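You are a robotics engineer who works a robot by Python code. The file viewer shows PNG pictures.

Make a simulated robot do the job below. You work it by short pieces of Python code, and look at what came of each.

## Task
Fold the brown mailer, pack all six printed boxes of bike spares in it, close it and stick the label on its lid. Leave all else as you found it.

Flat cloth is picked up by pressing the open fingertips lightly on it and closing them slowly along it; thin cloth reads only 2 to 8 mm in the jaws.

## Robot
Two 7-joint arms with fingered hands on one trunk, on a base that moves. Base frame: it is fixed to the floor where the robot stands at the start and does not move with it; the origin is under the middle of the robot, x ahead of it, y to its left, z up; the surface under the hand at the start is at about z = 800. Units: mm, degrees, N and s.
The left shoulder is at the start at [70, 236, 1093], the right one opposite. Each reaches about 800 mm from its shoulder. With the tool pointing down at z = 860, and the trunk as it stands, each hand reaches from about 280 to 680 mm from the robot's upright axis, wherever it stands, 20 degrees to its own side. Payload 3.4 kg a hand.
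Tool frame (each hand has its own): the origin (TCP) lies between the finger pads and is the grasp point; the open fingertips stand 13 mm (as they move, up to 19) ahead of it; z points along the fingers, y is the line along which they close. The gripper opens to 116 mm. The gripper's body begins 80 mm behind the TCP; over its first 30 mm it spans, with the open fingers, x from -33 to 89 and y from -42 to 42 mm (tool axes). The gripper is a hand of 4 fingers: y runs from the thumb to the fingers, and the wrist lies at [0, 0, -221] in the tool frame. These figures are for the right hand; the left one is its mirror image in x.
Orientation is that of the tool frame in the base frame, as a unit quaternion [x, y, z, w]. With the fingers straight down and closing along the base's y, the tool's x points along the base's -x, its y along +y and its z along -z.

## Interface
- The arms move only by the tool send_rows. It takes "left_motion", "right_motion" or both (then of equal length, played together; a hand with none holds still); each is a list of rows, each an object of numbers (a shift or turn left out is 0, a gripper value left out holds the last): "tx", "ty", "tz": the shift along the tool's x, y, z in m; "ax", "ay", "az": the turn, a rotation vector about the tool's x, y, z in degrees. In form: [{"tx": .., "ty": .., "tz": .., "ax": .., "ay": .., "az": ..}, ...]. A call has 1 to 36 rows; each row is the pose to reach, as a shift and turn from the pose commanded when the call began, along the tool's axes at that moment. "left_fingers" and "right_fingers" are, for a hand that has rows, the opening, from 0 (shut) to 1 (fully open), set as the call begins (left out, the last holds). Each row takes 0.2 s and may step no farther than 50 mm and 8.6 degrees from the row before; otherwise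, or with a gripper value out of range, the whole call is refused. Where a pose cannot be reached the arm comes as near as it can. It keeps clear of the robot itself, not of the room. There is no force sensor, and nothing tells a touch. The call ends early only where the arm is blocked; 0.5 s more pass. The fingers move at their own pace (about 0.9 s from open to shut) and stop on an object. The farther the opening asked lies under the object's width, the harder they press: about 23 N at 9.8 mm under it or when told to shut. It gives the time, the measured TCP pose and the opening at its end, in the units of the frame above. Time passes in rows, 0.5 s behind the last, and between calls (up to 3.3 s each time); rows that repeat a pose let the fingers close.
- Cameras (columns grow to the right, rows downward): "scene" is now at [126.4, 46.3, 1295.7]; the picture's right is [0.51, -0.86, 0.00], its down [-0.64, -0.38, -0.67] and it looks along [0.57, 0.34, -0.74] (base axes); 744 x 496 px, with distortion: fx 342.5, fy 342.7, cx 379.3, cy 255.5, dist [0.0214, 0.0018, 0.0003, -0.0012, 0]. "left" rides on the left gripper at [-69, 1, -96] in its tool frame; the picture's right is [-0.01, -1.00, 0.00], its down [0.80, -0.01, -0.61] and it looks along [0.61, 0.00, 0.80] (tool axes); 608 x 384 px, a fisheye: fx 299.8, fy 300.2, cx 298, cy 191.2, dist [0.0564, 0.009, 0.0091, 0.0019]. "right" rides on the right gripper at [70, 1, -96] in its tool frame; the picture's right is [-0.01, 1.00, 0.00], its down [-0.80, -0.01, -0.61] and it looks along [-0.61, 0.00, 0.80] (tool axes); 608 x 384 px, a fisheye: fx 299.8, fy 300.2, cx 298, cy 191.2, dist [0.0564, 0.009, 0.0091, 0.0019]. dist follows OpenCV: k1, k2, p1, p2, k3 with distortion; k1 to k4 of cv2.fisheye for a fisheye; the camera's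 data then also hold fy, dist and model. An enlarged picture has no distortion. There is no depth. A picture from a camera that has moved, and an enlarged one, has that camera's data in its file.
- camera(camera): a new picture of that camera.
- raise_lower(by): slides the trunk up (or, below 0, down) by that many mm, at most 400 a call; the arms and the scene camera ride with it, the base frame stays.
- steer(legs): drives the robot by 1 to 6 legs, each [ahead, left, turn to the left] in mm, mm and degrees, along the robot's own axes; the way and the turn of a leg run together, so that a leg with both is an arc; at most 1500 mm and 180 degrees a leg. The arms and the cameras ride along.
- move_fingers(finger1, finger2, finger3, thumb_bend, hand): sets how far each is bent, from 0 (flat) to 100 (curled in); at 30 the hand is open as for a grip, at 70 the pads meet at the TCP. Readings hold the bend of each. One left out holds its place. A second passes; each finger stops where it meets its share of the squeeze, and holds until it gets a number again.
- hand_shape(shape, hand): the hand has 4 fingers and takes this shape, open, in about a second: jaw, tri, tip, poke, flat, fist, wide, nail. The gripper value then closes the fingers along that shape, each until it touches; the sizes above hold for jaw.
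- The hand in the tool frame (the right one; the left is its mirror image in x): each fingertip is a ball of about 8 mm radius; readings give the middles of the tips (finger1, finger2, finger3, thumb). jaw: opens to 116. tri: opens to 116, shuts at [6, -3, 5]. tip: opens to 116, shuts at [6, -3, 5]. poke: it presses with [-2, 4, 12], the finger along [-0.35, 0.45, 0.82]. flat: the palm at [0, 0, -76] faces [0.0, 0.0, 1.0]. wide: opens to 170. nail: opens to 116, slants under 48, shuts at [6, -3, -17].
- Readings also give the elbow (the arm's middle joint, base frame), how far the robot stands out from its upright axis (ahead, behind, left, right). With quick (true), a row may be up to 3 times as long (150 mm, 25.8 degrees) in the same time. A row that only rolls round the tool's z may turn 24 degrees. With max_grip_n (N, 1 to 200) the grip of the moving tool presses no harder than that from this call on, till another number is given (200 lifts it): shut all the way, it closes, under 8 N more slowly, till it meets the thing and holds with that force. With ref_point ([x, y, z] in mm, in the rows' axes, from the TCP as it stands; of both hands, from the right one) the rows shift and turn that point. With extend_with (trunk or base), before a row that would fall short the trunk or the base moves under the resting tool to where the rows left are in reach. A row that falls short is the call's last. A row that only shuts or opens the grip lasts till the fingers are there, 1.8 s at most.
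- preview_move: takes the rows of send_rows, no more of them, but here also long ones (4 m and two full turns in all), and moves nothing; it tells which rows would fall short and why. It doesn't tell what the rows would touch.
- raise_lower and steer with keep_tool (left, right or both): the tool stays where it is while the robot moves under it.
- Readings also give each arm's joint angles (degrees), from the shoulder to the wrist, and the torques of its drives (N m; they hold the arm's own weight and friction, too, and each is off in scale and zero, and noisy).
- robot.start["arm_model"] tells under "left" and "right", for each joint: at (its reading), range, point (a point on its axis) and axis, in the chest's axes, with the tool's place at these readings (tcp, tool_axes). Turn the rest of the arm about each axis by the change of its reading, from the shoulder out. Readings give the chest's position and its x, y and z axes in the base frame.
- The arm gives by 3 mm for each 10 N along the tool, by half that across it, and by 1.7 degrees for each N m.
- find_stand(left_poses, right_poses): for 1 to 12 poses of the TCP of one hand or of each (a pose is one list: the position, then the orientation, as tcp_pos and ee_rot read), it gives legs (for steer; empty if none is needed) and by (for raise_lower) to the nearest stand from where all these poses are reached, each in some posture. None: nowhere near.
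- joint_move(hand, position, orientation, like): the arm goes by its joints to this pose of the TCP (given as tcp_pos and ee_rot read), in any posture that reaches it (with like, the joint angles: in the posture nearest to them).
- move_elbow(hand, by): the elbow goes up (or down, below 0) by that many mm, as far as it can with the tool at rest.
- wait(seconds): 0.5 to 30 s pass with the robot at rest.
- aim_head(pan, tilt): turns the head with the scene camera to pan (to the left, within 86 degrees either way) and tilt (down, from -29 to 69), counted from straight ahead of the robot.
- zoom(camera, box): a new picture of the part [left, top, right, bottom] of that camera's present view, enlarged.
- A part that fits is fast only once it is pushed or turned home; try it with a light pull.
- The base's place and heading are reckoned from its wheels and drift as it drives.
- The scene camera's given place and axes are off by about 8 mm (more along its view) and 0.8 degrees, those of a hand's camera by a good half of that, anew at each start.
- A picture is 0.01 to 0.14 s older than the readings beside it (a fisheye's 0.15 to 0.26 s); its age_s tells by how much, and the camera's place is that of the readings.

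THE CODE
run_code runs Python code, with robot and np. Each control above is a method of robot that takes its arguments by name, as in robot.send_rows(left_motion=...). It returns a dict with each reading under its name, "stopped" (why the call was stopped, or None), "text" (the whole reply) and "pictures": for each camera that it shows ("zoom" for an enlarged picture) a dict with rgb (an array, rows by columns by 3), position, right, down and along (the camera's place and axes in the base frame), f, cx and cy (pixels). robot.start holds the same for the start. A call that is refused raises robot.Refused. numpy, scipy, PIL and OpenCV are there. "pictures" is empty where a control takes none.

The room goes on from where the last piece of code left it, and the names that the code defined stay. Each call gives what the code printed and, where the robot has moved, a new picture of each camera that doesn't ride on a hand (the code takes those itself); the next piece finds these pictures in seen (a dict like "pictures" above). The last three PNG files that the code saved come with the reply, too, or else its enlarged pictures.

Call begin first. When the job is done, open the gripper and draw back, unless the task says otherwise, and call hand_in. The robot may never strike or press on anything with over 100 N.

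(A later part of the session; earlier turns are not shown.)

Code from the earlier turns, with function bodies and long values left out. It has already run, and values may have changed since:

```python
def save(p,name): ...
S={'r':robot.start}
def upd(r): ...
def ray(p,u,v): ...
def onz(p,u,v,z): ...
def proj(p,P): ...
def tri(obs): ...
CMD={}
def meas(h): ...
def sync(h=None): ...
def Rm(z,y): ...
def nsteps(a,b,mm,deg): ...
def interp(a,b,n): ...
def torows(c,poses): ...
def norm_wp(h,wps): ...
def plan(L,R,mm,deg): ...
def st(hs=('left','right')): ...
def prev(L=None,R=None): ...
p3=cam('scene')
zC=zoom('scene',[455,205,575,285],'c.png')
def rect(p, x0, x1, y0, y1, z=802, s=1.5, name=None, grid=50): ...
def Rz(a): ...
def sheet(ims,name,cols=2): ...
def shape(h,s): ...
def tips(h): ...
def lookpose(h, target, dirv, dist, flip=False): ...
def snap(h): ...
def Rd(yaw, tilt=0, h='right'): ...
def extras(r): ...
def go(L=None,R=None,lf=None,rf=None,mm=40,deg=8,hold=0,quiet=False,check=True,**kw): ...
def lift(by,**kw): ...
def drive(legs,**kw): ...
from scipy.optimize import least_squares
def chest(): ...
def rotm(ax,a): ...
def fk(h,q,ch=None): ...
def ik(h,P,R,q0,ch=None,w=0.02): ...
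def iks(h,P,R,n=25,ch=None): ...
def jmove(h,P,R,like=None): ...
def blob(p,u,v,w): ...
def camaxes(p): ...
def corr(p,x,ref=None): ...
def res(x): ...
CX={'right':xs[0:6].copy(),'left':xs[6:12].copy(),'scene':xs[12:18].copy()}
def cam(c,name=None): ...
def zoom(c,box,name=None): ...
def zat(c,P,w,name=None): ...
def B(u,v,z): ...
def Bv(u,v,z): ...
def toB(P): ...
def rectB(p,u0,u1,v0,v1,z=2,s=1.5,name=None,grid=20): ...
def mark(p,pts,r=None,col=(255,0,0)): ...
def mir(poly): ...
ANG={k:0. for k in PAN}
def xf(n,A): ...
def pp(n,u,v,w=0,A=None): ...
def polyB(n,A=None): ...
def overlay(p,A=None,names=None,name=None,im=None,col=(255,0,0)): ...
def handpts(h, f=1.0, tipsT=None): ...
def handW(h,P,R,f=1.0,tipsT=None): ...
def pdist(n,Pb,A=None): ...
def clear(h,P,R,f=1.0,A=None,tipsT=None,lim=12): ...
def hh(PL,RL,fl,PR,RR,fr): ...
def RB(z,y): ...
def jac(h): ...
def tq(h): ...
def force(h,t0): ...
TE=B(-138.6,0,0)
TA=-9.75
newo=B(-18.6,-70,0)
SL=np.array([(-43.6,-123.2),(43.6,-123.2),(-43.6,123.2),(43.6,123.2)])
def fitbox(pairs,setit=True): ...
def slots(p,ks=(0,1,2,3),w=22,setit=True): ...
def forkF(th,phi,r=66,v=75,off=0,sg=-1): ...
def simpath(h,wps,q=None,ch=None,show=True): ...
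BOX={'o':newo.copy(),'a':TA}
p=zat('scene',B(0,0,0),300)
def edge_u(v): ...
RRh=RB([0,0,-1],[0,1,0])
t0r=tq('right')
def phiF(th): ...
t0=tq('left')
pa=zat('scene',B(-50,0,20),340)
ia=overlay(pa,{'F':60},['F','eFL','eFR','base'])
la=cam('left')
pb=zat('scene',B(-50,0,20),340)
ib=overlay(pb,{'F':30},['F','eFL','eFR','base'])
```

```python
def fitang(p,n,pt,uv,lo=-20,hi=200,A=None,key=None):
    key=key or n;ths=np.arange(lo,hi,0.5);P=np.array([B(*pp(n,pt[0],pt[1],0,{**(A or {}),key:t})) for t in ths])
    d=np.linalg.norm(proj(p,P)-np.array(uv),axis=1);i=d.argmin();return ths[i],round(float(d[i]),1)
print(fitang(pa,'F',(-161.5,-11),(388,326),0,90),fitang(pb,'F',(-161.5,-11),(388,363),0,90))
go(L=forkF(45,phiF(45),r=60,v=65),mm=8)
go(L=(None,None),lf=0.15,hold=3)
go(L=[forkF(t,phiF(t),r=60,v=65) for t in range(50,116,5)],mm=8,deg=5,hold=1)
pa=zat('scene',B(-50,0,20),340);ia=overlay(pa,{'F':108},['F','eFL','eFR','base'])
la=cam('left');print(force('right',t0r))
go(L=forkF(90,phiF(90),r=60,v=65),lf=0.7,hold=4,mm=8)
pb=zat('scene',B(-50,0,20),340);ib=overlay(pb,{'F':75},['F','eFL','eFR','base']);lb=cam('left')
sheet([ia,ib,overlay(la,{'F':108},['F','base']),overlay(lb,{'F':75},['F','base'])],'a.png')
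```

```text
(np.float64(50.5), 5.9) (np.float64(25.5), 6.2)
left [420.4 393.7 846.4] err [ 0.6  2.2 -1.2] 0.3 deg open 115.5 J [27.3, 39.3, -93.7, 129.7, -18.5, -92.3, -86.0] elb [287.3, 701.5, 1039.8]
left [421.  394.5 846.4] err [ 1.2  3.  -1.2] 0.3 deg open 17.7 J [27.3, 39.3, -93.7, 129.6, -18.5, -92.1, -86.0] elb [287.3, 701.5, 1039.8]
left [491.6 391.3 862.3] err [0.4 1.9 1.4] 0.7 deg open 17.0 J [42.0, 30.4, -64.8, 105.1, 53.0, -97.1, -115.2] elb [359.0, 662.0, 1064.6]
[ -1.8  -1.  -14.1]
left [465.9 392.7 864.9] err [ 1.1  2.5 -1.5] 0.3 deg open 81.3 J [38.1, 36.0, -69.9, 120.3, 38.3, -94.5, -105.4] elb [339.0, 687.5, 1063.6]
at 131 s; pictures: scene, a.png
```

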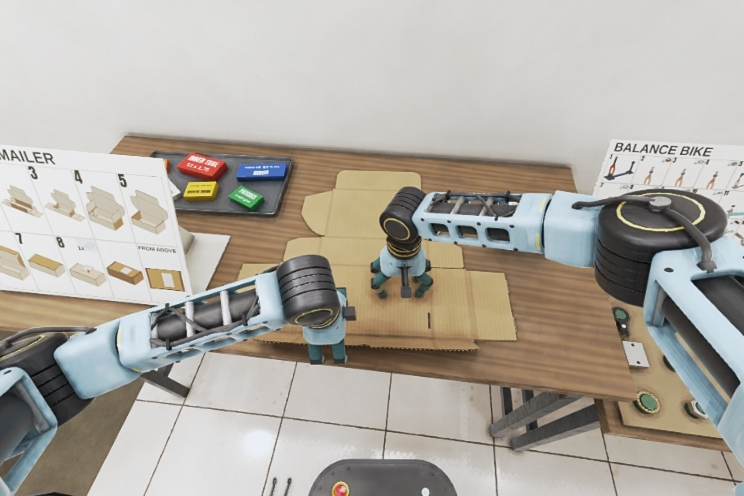

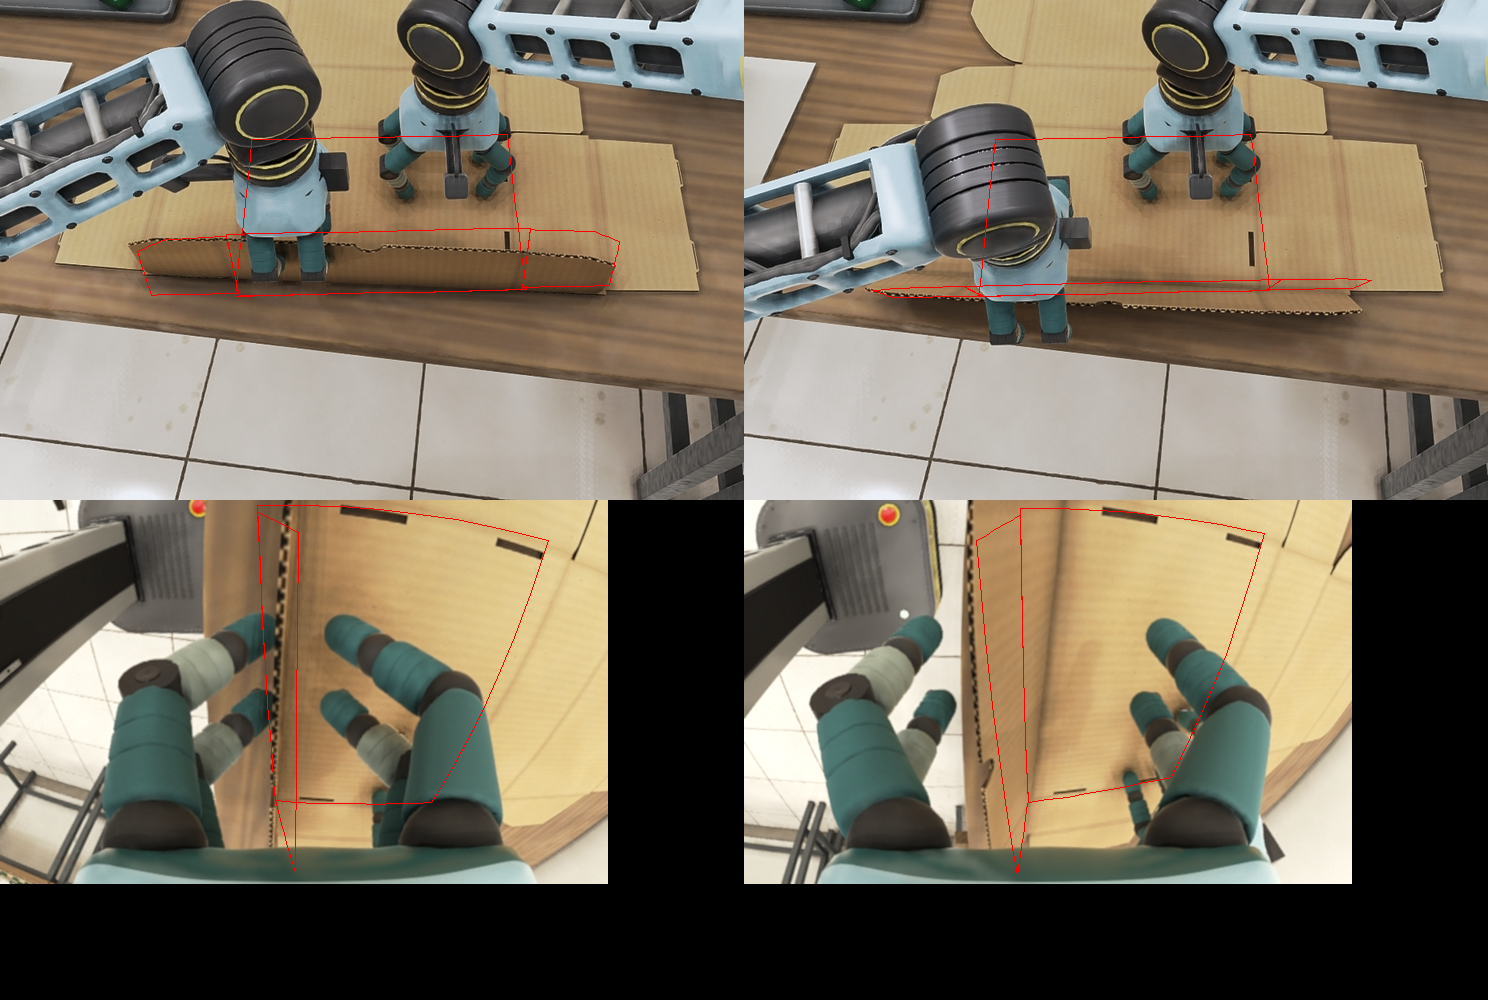

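```python
def fit(obs,keys,pose=True,setit=True,A0=None):
    # obs: (pic, panel, (u,v[,w]), pixel)
    A0={**ANG,**(A0 or {})};o0=BOX['o'].copy();a0=BOX['a']
    def f(x):
        A={**A0,**dict(zip(keys,x[3:]))};o=o0+[x[0],x[1],0];Rb=Rz(a0+x[2]);r=[]
        for p,n,pt,uv in obs:
            r+=list(proj(p,o+Rb.apply(pp(n,pt[0],pt[1],pt[2] if len(pt)>2 else 0,A)))[0]-np.array(uv))
        return np.r_[r,x[:3]*(0.01 if pose else 100)]
    s=least_squares(f,np.r_[0,0,0,[A0[k] for k in keys]]);x=s.x
    print('box',o0[:2]+x[:2],'%.2f'%(a0+x[2]),{k:round(float(v),1) for k,v in zip(keys,x[3:])},'res',np.linalg.norm(s.fun[:-3].reshape(-1,2),axis=1))
    if setit:
        BOX['o']=o0+[x[0],x[1],0];BOX['a']=float(a0+x[2]);ANG.update({k:float(v) for k,v in zip(keys,x[3:])})
def ob(p,l): return [(p,n,pt,uv) for n,pt,uv in l]
fit(ob(pa,[('IR',(77,-292),(673,144)),('IR',(-77,-292),(699,291)),('IL',(-77,292),(55,263)),('F',(-161.5,-11),(384,247)),('eFR',(-143,-204),(615,263)),('eFL',(-143,204),(129,243))]),['F'],setit=False,A0={'F':90})
fit(ob(pb,[('IR',(77,-292),(672,144)),('IR',(-77,-292),(699,291)),('IL',(77,292),(99,124)),('base',(-43.6,-123.2),(507,249)),('eFR',(-143,-204),(618,311)),('F',(-161.5,-11),(379,305))]),['F'],A0={'F':60})
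```

```text
box [556.2 324.3] -5.53 {'F': 90.6} res [1.6 0.4 0.6 2.1 1.9 1. ]
box [555.7 324.9] -5.46 {'F': 56.0} res [1.4 0.5 0.9 0.6 0.8 0.7]
at 131 s; pictures: none, as the robot has not moved
```

```python
def touch(h,n,pt,A,R,f=0,side=-1,gap=0,tipc=(0,0,5),tipsT=None):
    # put tool point tipc on the panel normal through pt, on side (-1 = outer face), so that the hand just touches
    c=pp(n,pt[0],pt[1],0,A);nr=(pp(n,pt[0],pt[1],1,A)-c)*side
    d=60.
    for k in range(25):
        P=B(*(c+nr*d))-R.apply(tipc);C,r=handW(h,P,R,f,tipsT);Pb=Rz(-BOX['a']).apply(C-BOX['o'])
        dd=(pdist(n,Pb,A)[0]-r);m=dd.min()-gap
        if abs(m)<0.05: break
        d-=m
    return P,R
def pitchR(phi,yaw=0,sg=-1):
    ph=np.radians(phi);z=np.array([np.cos(ph),0,-np.sin(ph)]);y=sg*np.array([np.sin(ph),0,np.cos(ph)])
    return Rz(yaw)*RB(z,y)
RRh=RB([0,0,-1],[0,1,0])
go(R=(B(40,-62,25),RRh),mm=10,quiet=True)
go(R=(B(45,-55,24),RRh),rf=0.9,hold=3,quiet=True);t0r=tq('right')
go(R=(B(45,-55,10.5),RRh),mm=4,hold=1);print(force('right',t0r))
W=[touch('left','F',(-82.5-62,15),{'F':t},pitchR(np.interp(t,[55,135],[45,70]))) for t in range(55,136,10)]
for t,(P,R) in zip(range(55,136,10),W): print(t,toB(P),clear('left',P,R,0,{'F':t}),round(hh(P,R,0,*CMD['right'],0.9)))
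go(L=[(CMD['left'][0]+[0,0,45],None),(B(-175,30,90),W[0][1])],mm=20)
go(L=(W[0][0]+Bv(-20,0,0),W[0][1]),lf=0,mm=15,hold=2)
```

```text
right [593.9 269.3 815.1] err [-1.4  3.5  4.6] 0.3 deg open 104.2 J [73.8, 7.6, -105.9, 61.5, 83.8, -66.7, -30.9] elb [406.8, 59.0, 1161.5]
[  1.    0.4 -12.4]
55 [-143.9   15.    40.2] {'table': 23.0, 'F': (0.0, 14)} 99
65 [-133.5   15.    51.4] {'table': 34.3, 'F': (0.0, 37)} 85
75 [-122.    15.    59.8] {'table': 42.9, 'F': (0.0, 37)} 71
85 [-108.9   15.    65.7] {'table': 49.0, 'F': (0.0, 15)} 57
95 [-95.9  15.   68.9] {'table': 52.4, 'F': (0.0, 38)} 46
105 [-83.6  15.   69.7] {'table': 53.4, 'F': (0.0, 17)} 36
115 [-71.7  15.   68.3] {'table': 52.3, 'F': (-0.0, 39)} 29
125 [-60.1  15.   64.8] {'table': 49.0, 'F': (-0.0, 17)} 25
135 [-49.5  15.   59.1] {'table': 43.7, 'F': (-0.0, 17)} 23
left [385.7 375.4 890. ] err [1.3 4.  0. ] 0.5 deg open 81.3 J [32.5, 35.5, -101.9, 137.5, -20.2, -102.3, -86.1] elb [306.6, 683.3, 1040.5]
left [397.2 359.  839.6] err [ 3.2  3.6 -0.6] 0.5 deg open 33.4 J [30.8, 31.9, -102.4, 126.0, -21.1, -95.3, -82.7] elb [305.0, 669.2, 1025.7]
at 139 s; pictures: scene
```

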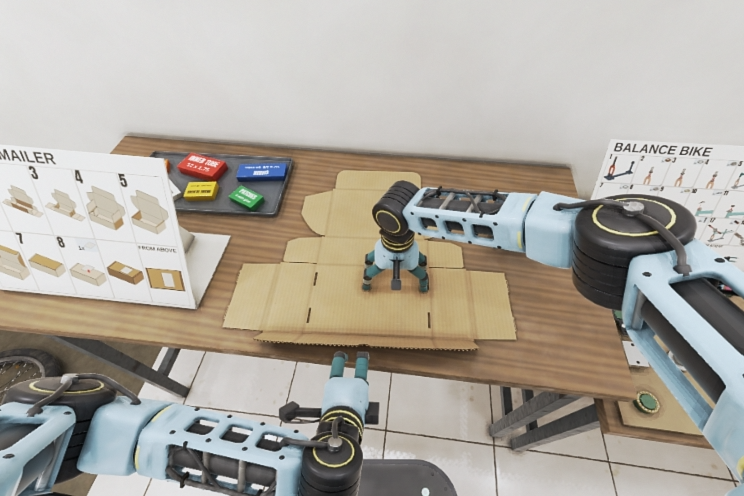

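```python
upd(robot.wait(seconds=1));st();print(S['r']['left_bend'],S['r']['left_fingertips'])
pb=zat('scene',B(-90,0,20),300)
sheet([overlay(pb,None,['F','eFL','eFR','base']),overlay(cam('left'),None,['F','base'])],'a.png')
```

```text
left [397.3 359.1 839.7] err [ 3.3  3.7 -0.5] 0.5 deg open 0.1 J [30.8, 31.9, -102.4, 126.0, -21.1, -95.3, -82.7] elb [305.0, 669.2, 1025.7]
right [594.  269.4 815.3] err [-1.3  3.6  4.8] 0.3 deg open 104.4 J [73.8, 7.6, -106.0, 61.4, 83.8, -66.7, -30.8] elb [406.8, 59.0, 1161.5]
[71.0, 72.0, 72.0, 70.0] [[-18.6, 7.2, 3.8], [19.1, 5.2, 4.0], [18.8, -5.3, 4.2], [-18.0, -3.0, 4.4]]
at 141 s; pictures: scene, a.png
```

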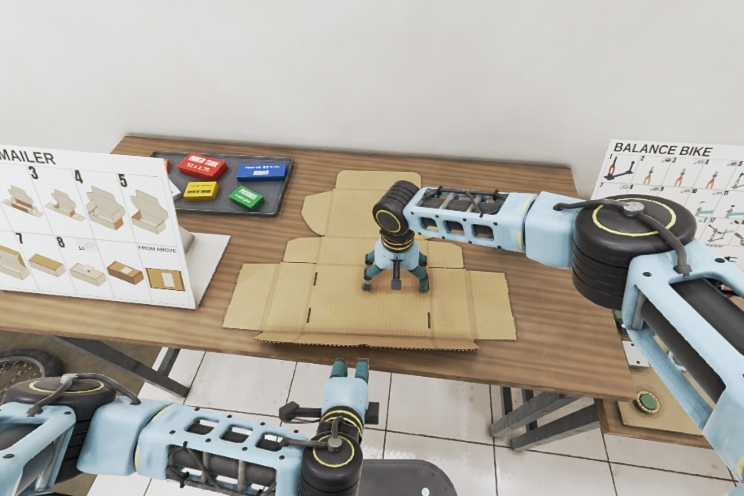

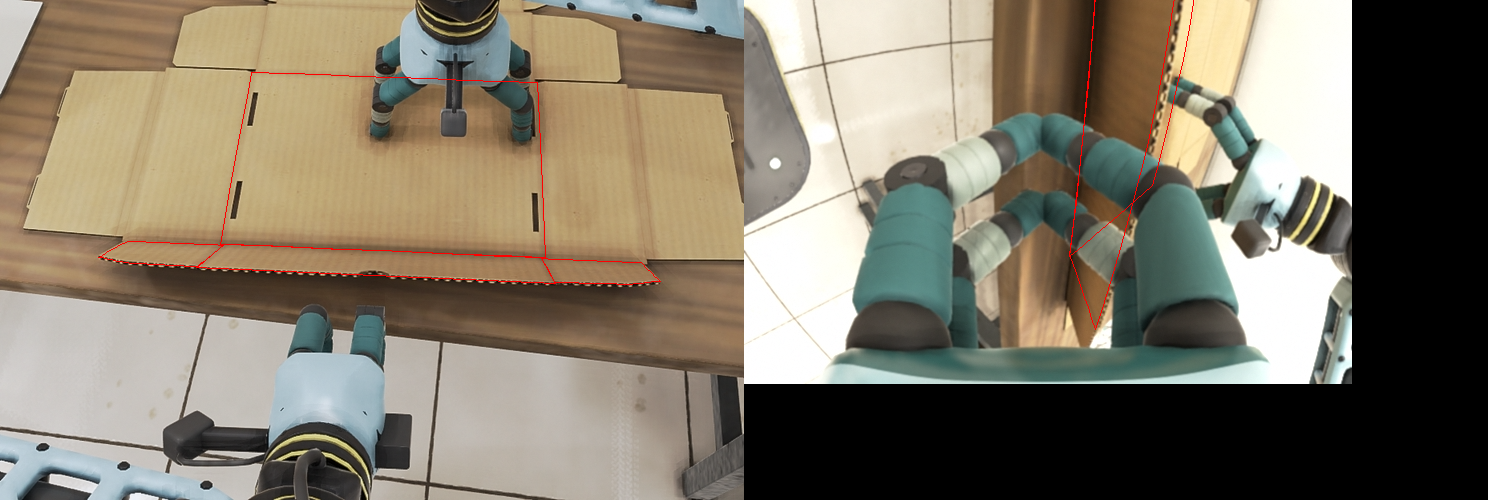

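```python
_hp=handpts
def handpts(h,f=1.0,tipsT=None):
    sx=1 if h=='right' else -1
    return np.vstack([_hp(h,f,tipsT),[[-sx*42,0,-112,15],[-sx*42,0,-125,15]]])
go(L=W,mm=8,deg=4,hold=2,max_grip_n=200)
pa=zat('scene',B(-50,0,20),340);la=cam('left');ra=cam('right');print(force('right',t0r))
go(L=W[-2:0:-1],mm=12)
pb=zat('scene',B(-50,0,20),340)
sheet([overlay(pa,{'F':135},['F','eFL','eFR','base']),overlay(pb,{'F':90},['F','eFL','eFR','base']),overlay(la,{'F':135},['F','base']),overlay(cam('left'),{'F':90},['F','base'])],'a.png')
```

```text
left [508.3 346.8 860.1] err [0.4 2.3 1. ] 0.3 deg open 0.1 J [43.6, 28.5, -77.0, 112.4, 29.4, -88.8, -105.3] elb [360.3, 650.3, 1063.8]
[ -1.5  -0.8 -12.2]
left [426.8 354.9 850.3] err [ 2.6  2.4 -1.1] 0.2 deg open 0.1 J [34.2, 32.3, -96.8, 126.5, -11.6, -93.6, -86.6] elb [319.5, 672.6, 1035.4]
at 149 s; pictures: scene, a.png
```

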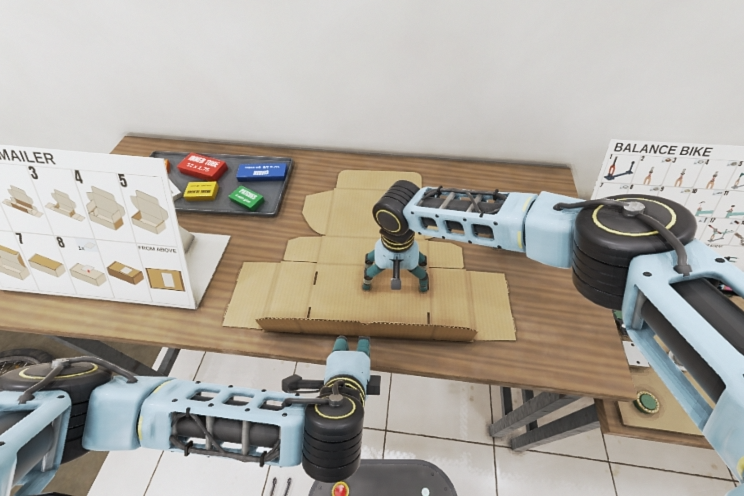

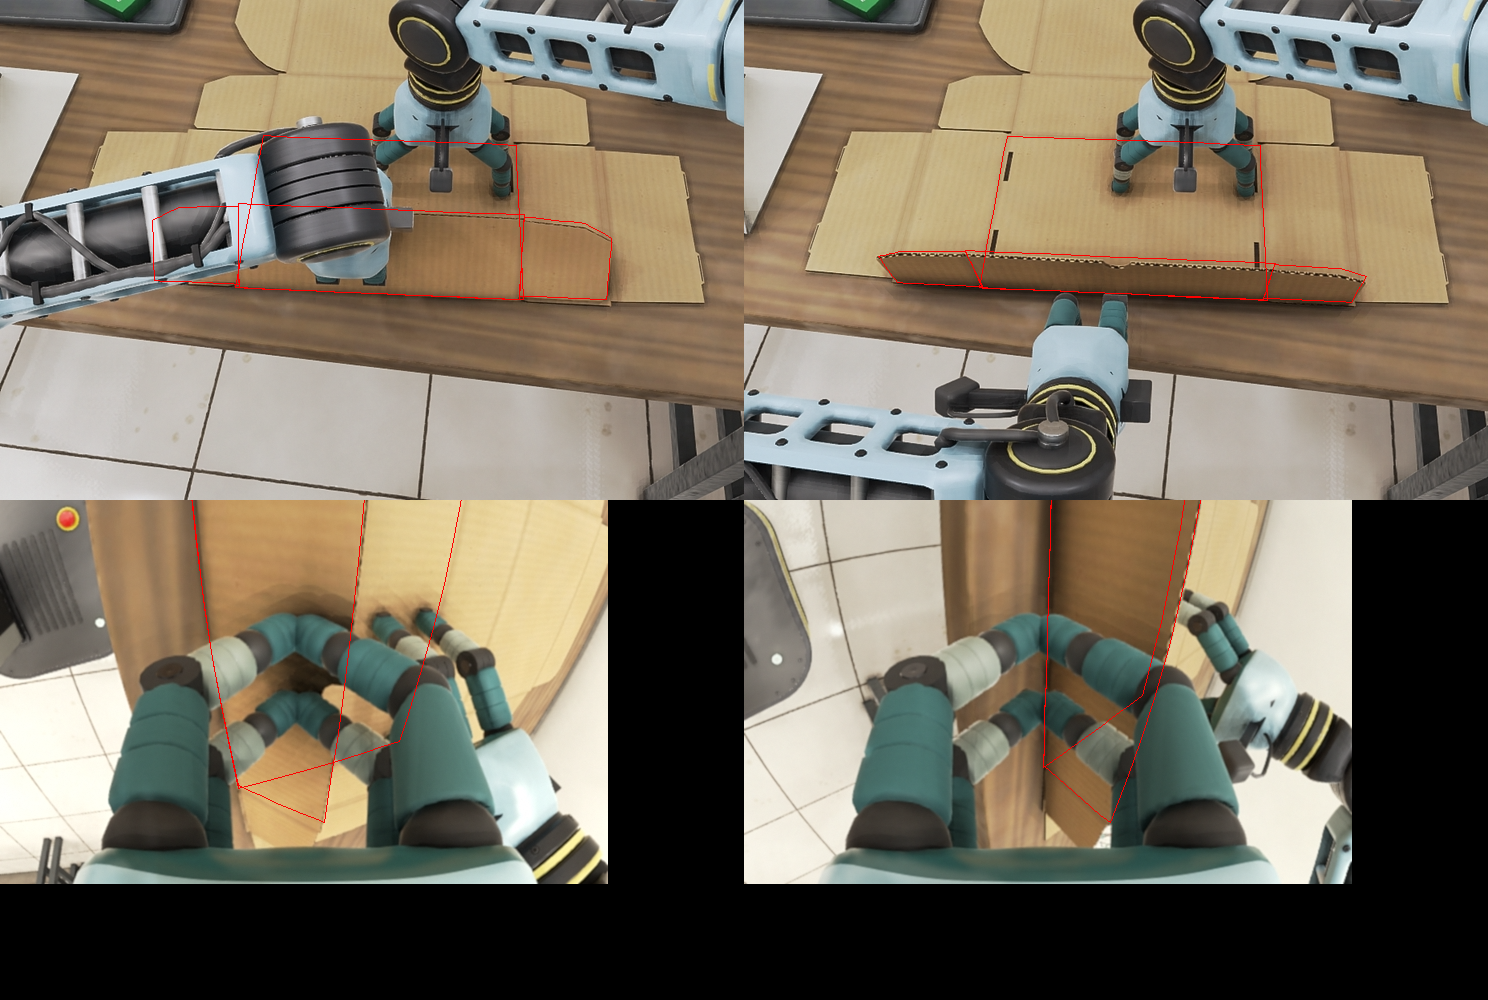

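```python
fit(ob(pb,[('IR',(77,-292),(680,156)),('IR',(-77,-292),(704,303)),('IL',(77,292),(107,132)),('IL',(-77,292),(62,270)),('eFR',(-143,-204),(622,281)),('F',(-161.5,-11),(384,265))]),['F'],A0={'F':85})
go(L=[(B(-150,40,130),pitchR(60)),(B(-60,170,170),pitchR(85))],R=[(B(45,-55,130),RRh),(B(-20,-230,190),RRh)],mm=25)
pd1=zat('scene',[720,-30,840],110,'a.png');pd2=snap('right');save(pd2,'b.png')
print(S['r']['stands out'])
```

```text
box [557.5 325.1] -5.97 {'F': 84.9} res [2.4 0.3 1.  1.  1.9 3. ]
left [517.5 503.2 967.8] err [ 2.   2.7 -2.2] 0.4 deg open 0.1 J [48.4, 54.8, -55.3, 122.4, 66.1, -97.9, -124.8] elb [332.0, 759.7, 1143.4]
right [513.6 101.  988.9] err [-0.1  2.5 -1.1] 0.4 deg open 104.7 J [94.2, 54.1, -101.1, 113.2, 89.4, -81.8, -29.2] elb [319.6, -130.7, 1255.6]
[485.0, 263.0, 519.0, 508.0]
at 153 s; pictures: scene, a.png, b.png
```

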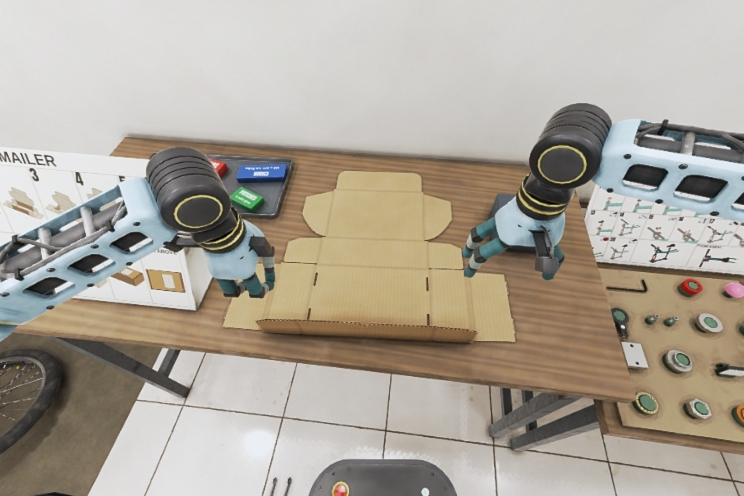

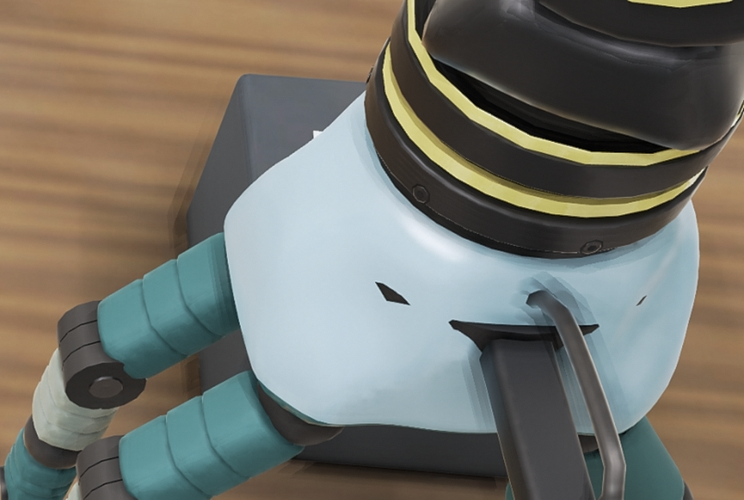

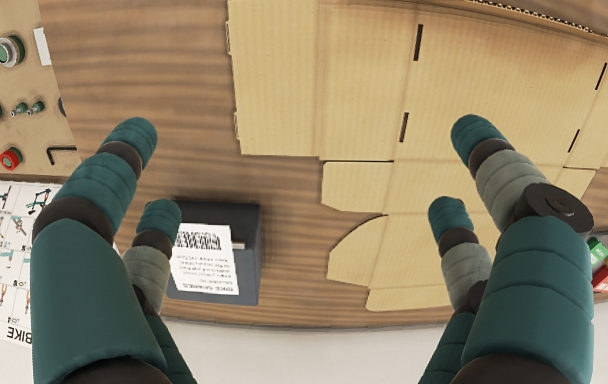

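```python
zCc=corr(zC,CX['scene'],p3)
for n,a,b in (('top FL',(203,100),(257,305)),('top NL',(212,318),(254,240)),('lab FL',(259,151),(239,295)),('lab NL',(282,391),(229,226))):
    print(n,tri([(zCc,*a),(pd2,*b)]))
drive([[125,-10,-2]])
upd(robot.aim_head(pan=0,tilt=62))
p=snap('right');overlay(p,name='a.png')
p=zat('scene',B(80,0,0),460);overlay(p,name='b.png')
```

```text
top FL (array([778.2,  17.4, 875.9]), [np.float64(1.854033414545859), np.float64(1.8540334145458741)])
top NL (array([686.7,  29.1, 849.7]), [np.float64(2.9036506847402768), np.float64(2.903650684740216)])
lab FL (array([747.1,   2.6, 880.3]), [np.float64(1.3291031239576836), np.float64(1.3291031239576954)])
lab NL (array([633.8,  21.1, 879.7]), [np.float64(0.7512988933164816), np.float64(0.7512988933163539)])
None {} [215.0, 306.4, -5.7]
at 156 s; pictures: scene, a.png, b.png
```

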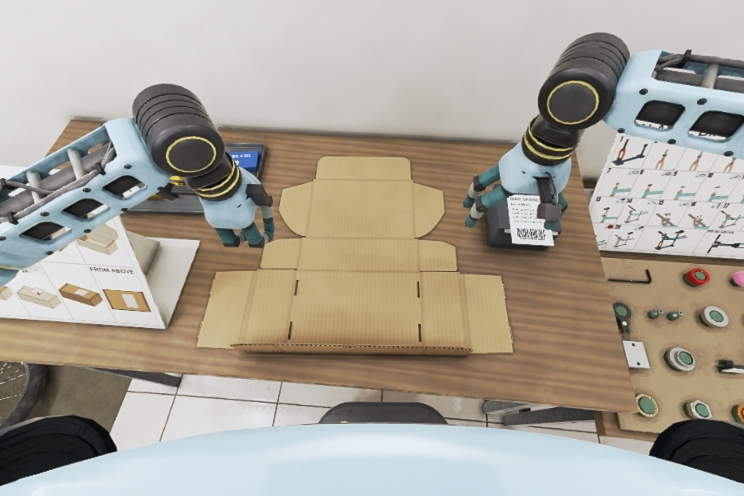

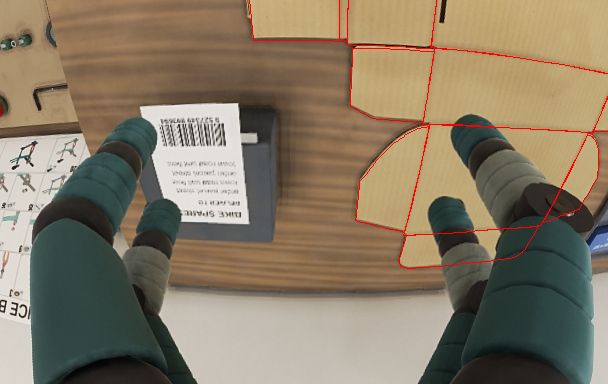

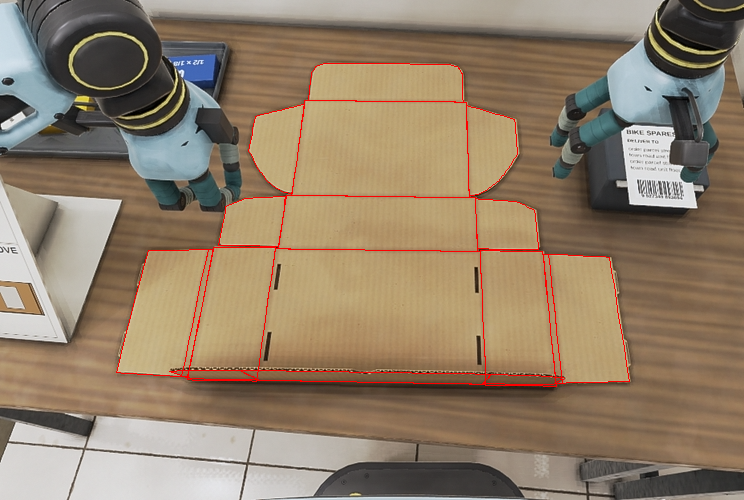

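```python
slots(p)
DISP=dict(o=np.array([712.,-36,800]),a=-9.7,half=np.array([80,66]),h=82)
def boxdist(C,r,D):
    L=Rz(-D['a']).apply(C-D['o']);d=np.stack([np.abs(L[:,0])-D['half'][0],np.abs(L[:,1])-D['half'][1],L[:,2]-D['h']],1)
    return float((np.linalg.norm(np.maximum(d,0),axis=1)+np.minimum(d.max(1),0)-r).min())
def lidfork(K,u,v,psi,phi,f,w=-9.5):
    # lower (thumb side) tips' middle at flat point (u,v,w); tool comes from the right
    Rk,tk=xf('K',{**ANG,'K':K});ps,ph=np.radians([psi,phi])
    d=np.array([-np.sin(ps),np.cos(ps),0]);n=np.array([0,0,1.])
    z=Rk@(d*np.cos(ph)-n*np.sin(ph));y=Rk@(d*np.sin(ph)+n*np.cos(ph));R=RB(z,y)
    return B(*(Rk@np.array([u,v,w])+tk))-R.apply([0,-(8+58*f),5]),R
def rep(h,PR,f,A=None,lim=10):
    C,r=handW(h,*PR,f);return clear(h,*PR,f,A,lim=lim),'disp %.0f'%boxdist(C,r,DISP)
f=0.3
N0=lidfork(0,196,-183,-35,55,f,w=8)
print(rep('right',N0,f))
for K,u,v,psi,phi in [(0,212,-160,-35,55),(15,212,-160,-30,50),(30,212,-155,-20,38),(45,208,-145,-5,25),(60,204,-130,10,12),(75,200,-120,20,5),(90,200,-115,25,0),(110,200,-115,25,0),(135,200,-115,25,0)]:
    w=lidfork(K,u,v,psi,phi,f);print(K,rep('right',w,f,{'K':K}))
RLh=RB([0,0,-1],[0,-1,0])
go(L=[(B(0,130,170),pitchR(90,45)),(B(0,50,120),RLh),(B(10,40,24),RLh)],lf=0.9,mm=30);t0l=tq('left')
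go(L=(B(10,40,11),RLh),mm=4,hold=1);print(force('left',t0l))
go(R=[(N0[0]+[0,0,150],N0[1]),(N0[0]+[0,0,10],N0[1])],rf=f,mm=25)
overlay(snap('right'),name='a.png')
```

```text
box [557.5 325.2] -6.05 res [0.7 0.8 0.6 0.6]
({'table': 1.5, 'flR': (8.0, 17)}, 'disp 18')
0 ({'table': -16.0, 'eKR': (9.5, 11), 'flR': (-6.5, 15)}, 'disp 36')
15 ({'table': 13.6, 'flR': (-5.7, 37)}, 'disp 31')
30 ({'table': 38.2, 'flR': (-3.5, 36)}, 'disp 23')
45 ({'table': 55.2, 'flR': (-0.0, 17)}, 'disp 14')
60 ({'table': 61.6, 'lid': (3.0, 39), 'flR': (-1.6, 42)}, 'disp 24')
75 ({'table': 73.3, 'lid': (0.0, 39), 'flR': (-4.7, 40)}, 'disp 24')
90 ({'table': 81.8, 'lid': (0.0, 39), 'flR': (-3.9, 44)}, 'disp 38')
110 ({'table': 70.4, 'lid': (-0.0, 39), 'flR': (-3.9, 44)}, 'disp 68')
135 ({'table': 29.8, 'lid': (-0.0, 39), 'eFR': (4.0, 22), 'flR': (-3.9, 44)}, 'disp 99')
left [567.3 362.6 823.2] err [-4.3 -1.3 -0.8] 0.3 deg open 105.1 J [35.7, 34.9, -71.3, 112.9, 44.4, -91.4, -20.5] elb [468.4, 654.2, 1058.7]
left [570.  363.2 814.8] err [-1.6 -0.7  3.8] 0.4 deg open 105.1 J [35.3, 34.6, -71.7, 111.2, 43.7, -89.9, -21.4] elb [466.2, 654.6, 1057.0]
[  1.1  -1.6 -10.3]
right [743.6 135.2 837.9] err [-1.3 -0.9 -0.3] 0.3 deg open 35.5 J [68.0, 44.1, -100.9, 88.0, 79.0, -29.1, -9.2] elb [444.5, -123.8, 1163.7]
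at 166 s; pictures: scene, a.png
```

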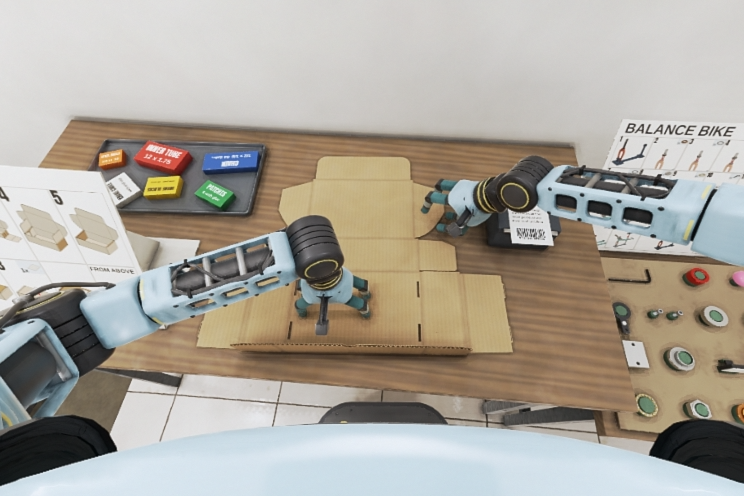

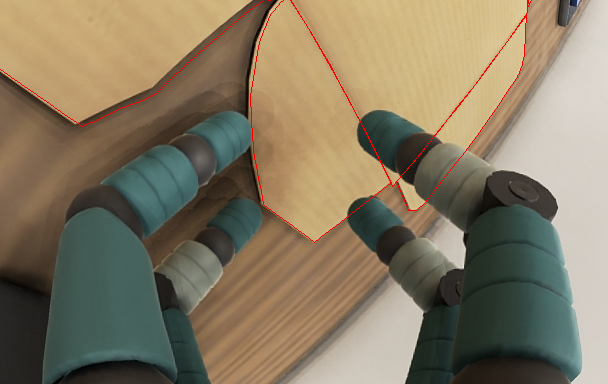

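```python
t0r=tq('right')
def tb(h): return np.array([toB(t) for t in tips(h)])
for dz in (4,1,-1,-2.5):
    go(R=(N0[0]+[0,0,dz],None),quiet=True,hold=1);print(dz,toB(meas('right')[0]),tb('right')[2:].ravel(),force('right',t0r))
dN=Bv(np.sin(np.radians(35)),np.cos(np.radians(35)),0);ims=[]
for s in (6,10,14,18):
    go(R=(N0[0]+[0,0,-2]+dN*s,None),quiet=True,mm=3,hold=1);print(s,toB(meas('right')[0]),tb('right')[2:].ravel(),force('right',t0r))
    ims.append(overlay(zoom('right',[130,70,370,260])))
sheet(ims,'a.png')
```

```text
4 [ 204.4 -168.9   31.9] [ 209.5 -194.5   13.7  178.4 -172.    14.6] [ 3.9  2.5 -4.5]
1 [ 205.7 -169.6   28.3] [ 210.7 -195.2   10.1  179.6 -172.6   11.1] [ 3.3  2.1 -3.2]
-1 [ 203.2 -168.6   27.1] [ 208.3 -194.2    8.9  177.2 -171.7    9.9] [ 1.7  1.8 -2.8]
-2.5 [ 204.6 -169.7   25.9] [ 210.  -195.     7.5  178.9 -172.3    8.3] [ 0.9  1.2 -3.8]
6 [ 208.8 -163.6   28.5] [ 213.8 -189.7    9.7  182.6 -167.3   10. ] [ 4.4  3.1 -7.6]
10 [ 210.  -161.7   27.3] [ 214.8 -187.2    8.7  183.5 -166.6    8.7] [ 4.7  4.1 -7.8]
14 [ 211.2 -158.2   27.2] [ 216.  -184.5    8.7  185.1 -161.9    8.5] [ 5.5  5.2 -6.9]
18 [ 214.7 -154.3   27. ] [ 221.2 -180.1    8.4  188.8 -157.9    9.3] [ 3.9  4.4 -5.7]
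at 173 s; pictures: scene, a.png
```

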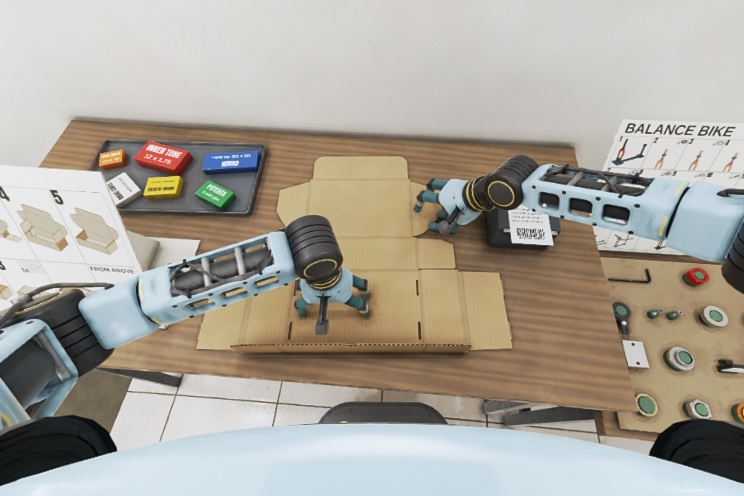

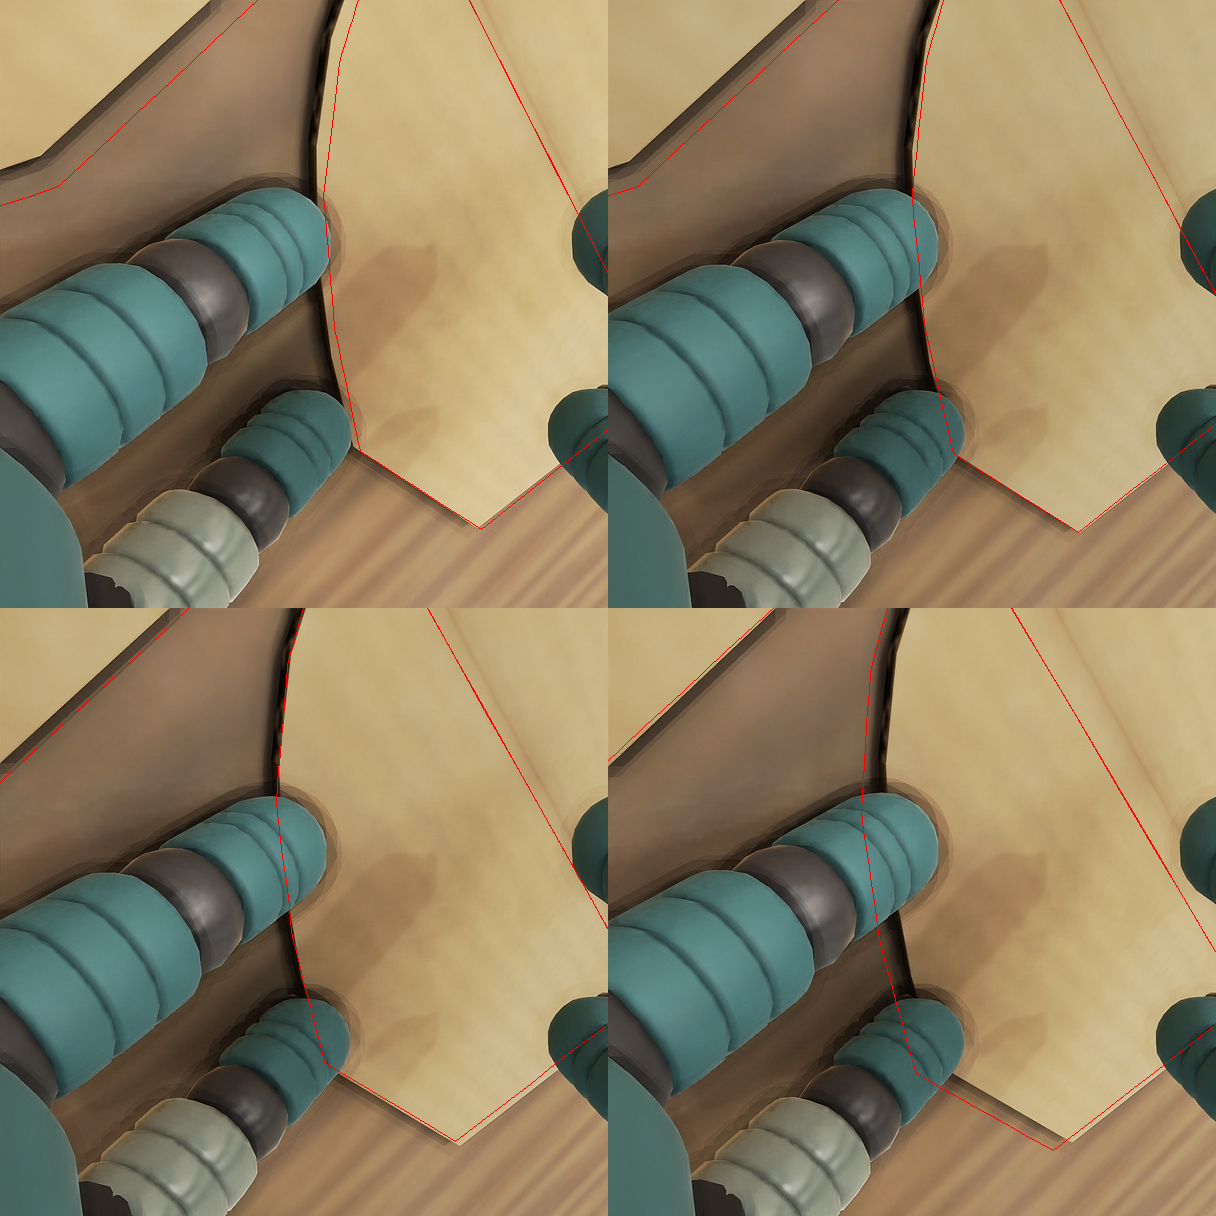

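```python
ims=[]
for s,dz in ((20,2),(22,7),(24,14),(26,22)):
    go(R=(N0[0]+[0,0,dz]+dN*s,None),quiet=True,mm=3,hold=1);print(s,toB(meas('right')[0]),tb('right')[2:].ravel(),force('right',t0r))
    ims.append(overlay(zoom('right',[130,70,370,260])))
sheet(ims,'a.png')
```

```text
20 [ 215.4 -152.9   29.8] [ 219.9 -179.1   10.4  189.2 -157.8   10.2] [1.8 2.7 0.9]
22 [ 217.1 -150.5   35.3] [ 221.7 -176.1   17.6  190.9 -154.7   17.8] [ 1.7  0.6 -1.7]
24 [ 217.  -148.1   42. ] [ 221.6 -173.7   24.3  190.8 -152.3   24.5] [0.9 0.9 0.3]
26 [ 217.8 -148.8   50.8] [ 222.5 -174.4   33.1  191.7 -153.    33.3] [ 2.5  0.6 -0.8]
at 178 s; pictures: scene, a.png
```

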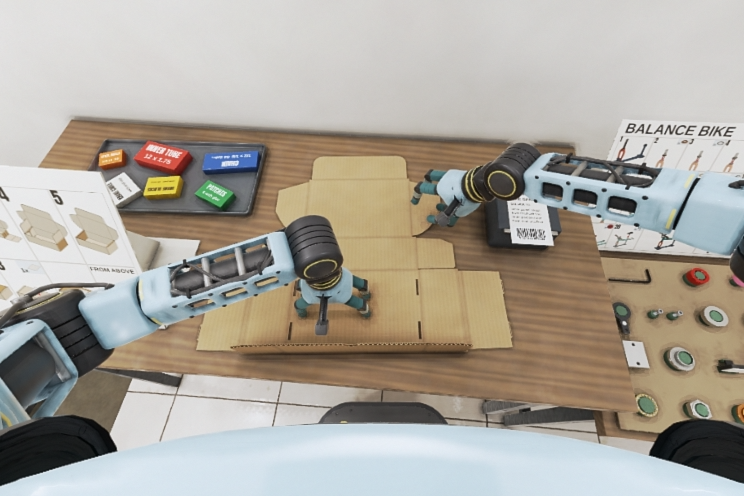

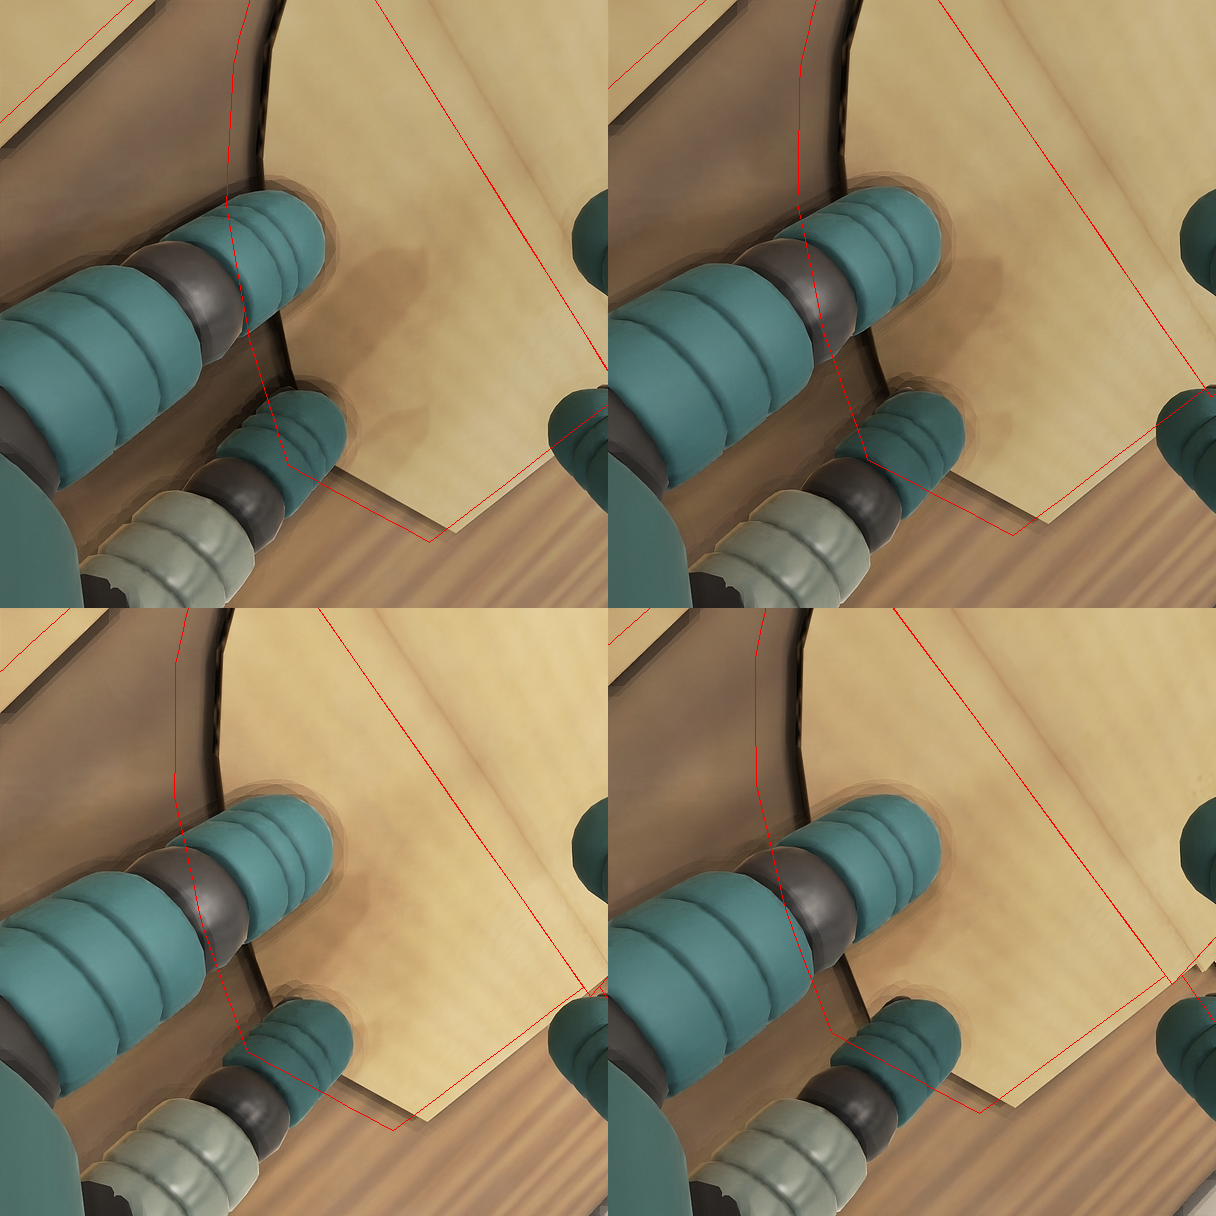

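```python
go(R=(N0[0]+[0,0,25]-dN*25,None),mm=15,quiet=True)
go(L=[(B(10,40,110),RLh),(B(-60,150,160),pitchR(90,45))],mm=25,quiet=True)
p=zat('scene',B(60,0,0),420);slots(p);overlay(p,name='a.png')
print(fitang(p,'F',(-161.5,0),proj(p,B(*pp('F',-161.5,0)))[0]))
go(L=[(B(-85,60,140),pitchR(90,10)),(B(-87,0,110),pitchR(88))],lf=0.3,mm=25)
overlay(snap('left'),name='b.png')
```

```text
PREVIEW FAIL left hand would fall short: row 10 (row 10: joint 4 at its end (1 is at the shoulder); short by 22.0 mm and 7.0 degrees; the last pose is in reach with the trunk moved by 50.0 mm; with extend_with the robot looks for a place from which the rows are in reach)
left fingertips at the last pose, as now bent (base frame): [[453.0, 458.0, 954.0], [476.0, 429.0, 955.0], [570.0, 504.0, 956.0], [546.0, 534.0, 956.0]]
Traceback (most recent call last):
  File "code41", line 3, in <module>
    go(L=[(B(10,40,110),RLh),(B(-60,150,160),pitchR(90,45))],mm=25,quiet=True)
    ~~^^^^^^^^^^^^^^^^^^^^^^^^^^^^^^^^^^^^^^^^^^^^^^^^^^^^^^^^^^^^^^^^^^^^^^^^
  File "code16", line 15, in go
    print('PREVIEW FAIL',t);raise RuntimeError('unreachable')
                            ^^^^^^^^^^^^^^^^^^^^^^^^^^^^^^^^^
RuntimeError: unreachable
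at 179 s; pictures: scene
```

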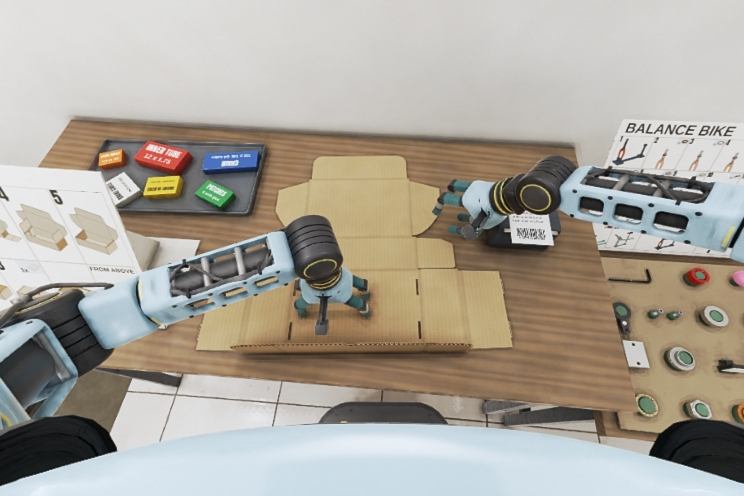

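```python
go(L=[(B(10,40,110),RLh),(B(-50,10,125),pitchR(90,20)),(B(-87,0,115),pitchR(88))],mm=25)
go(L=(None,None),lf=0.3,hold=3,quiet=True)
p=zat('scene',B(60,0,0),420);overlay(p,name='a.png')
pl=snap('left');overlay(pl,name='b.png')
```

```text
left [469.2 334.3 913.1] err [-1.7 -0.1 -1.9] 0.2 deg open 102.6 J [51.6, 31.5, -86.2, 135.8, 52.7, -101.5, -81.0] elb [516.0, 632.9, 1093.9]
at 186 s; pictures: scene, a.png, b.png
```

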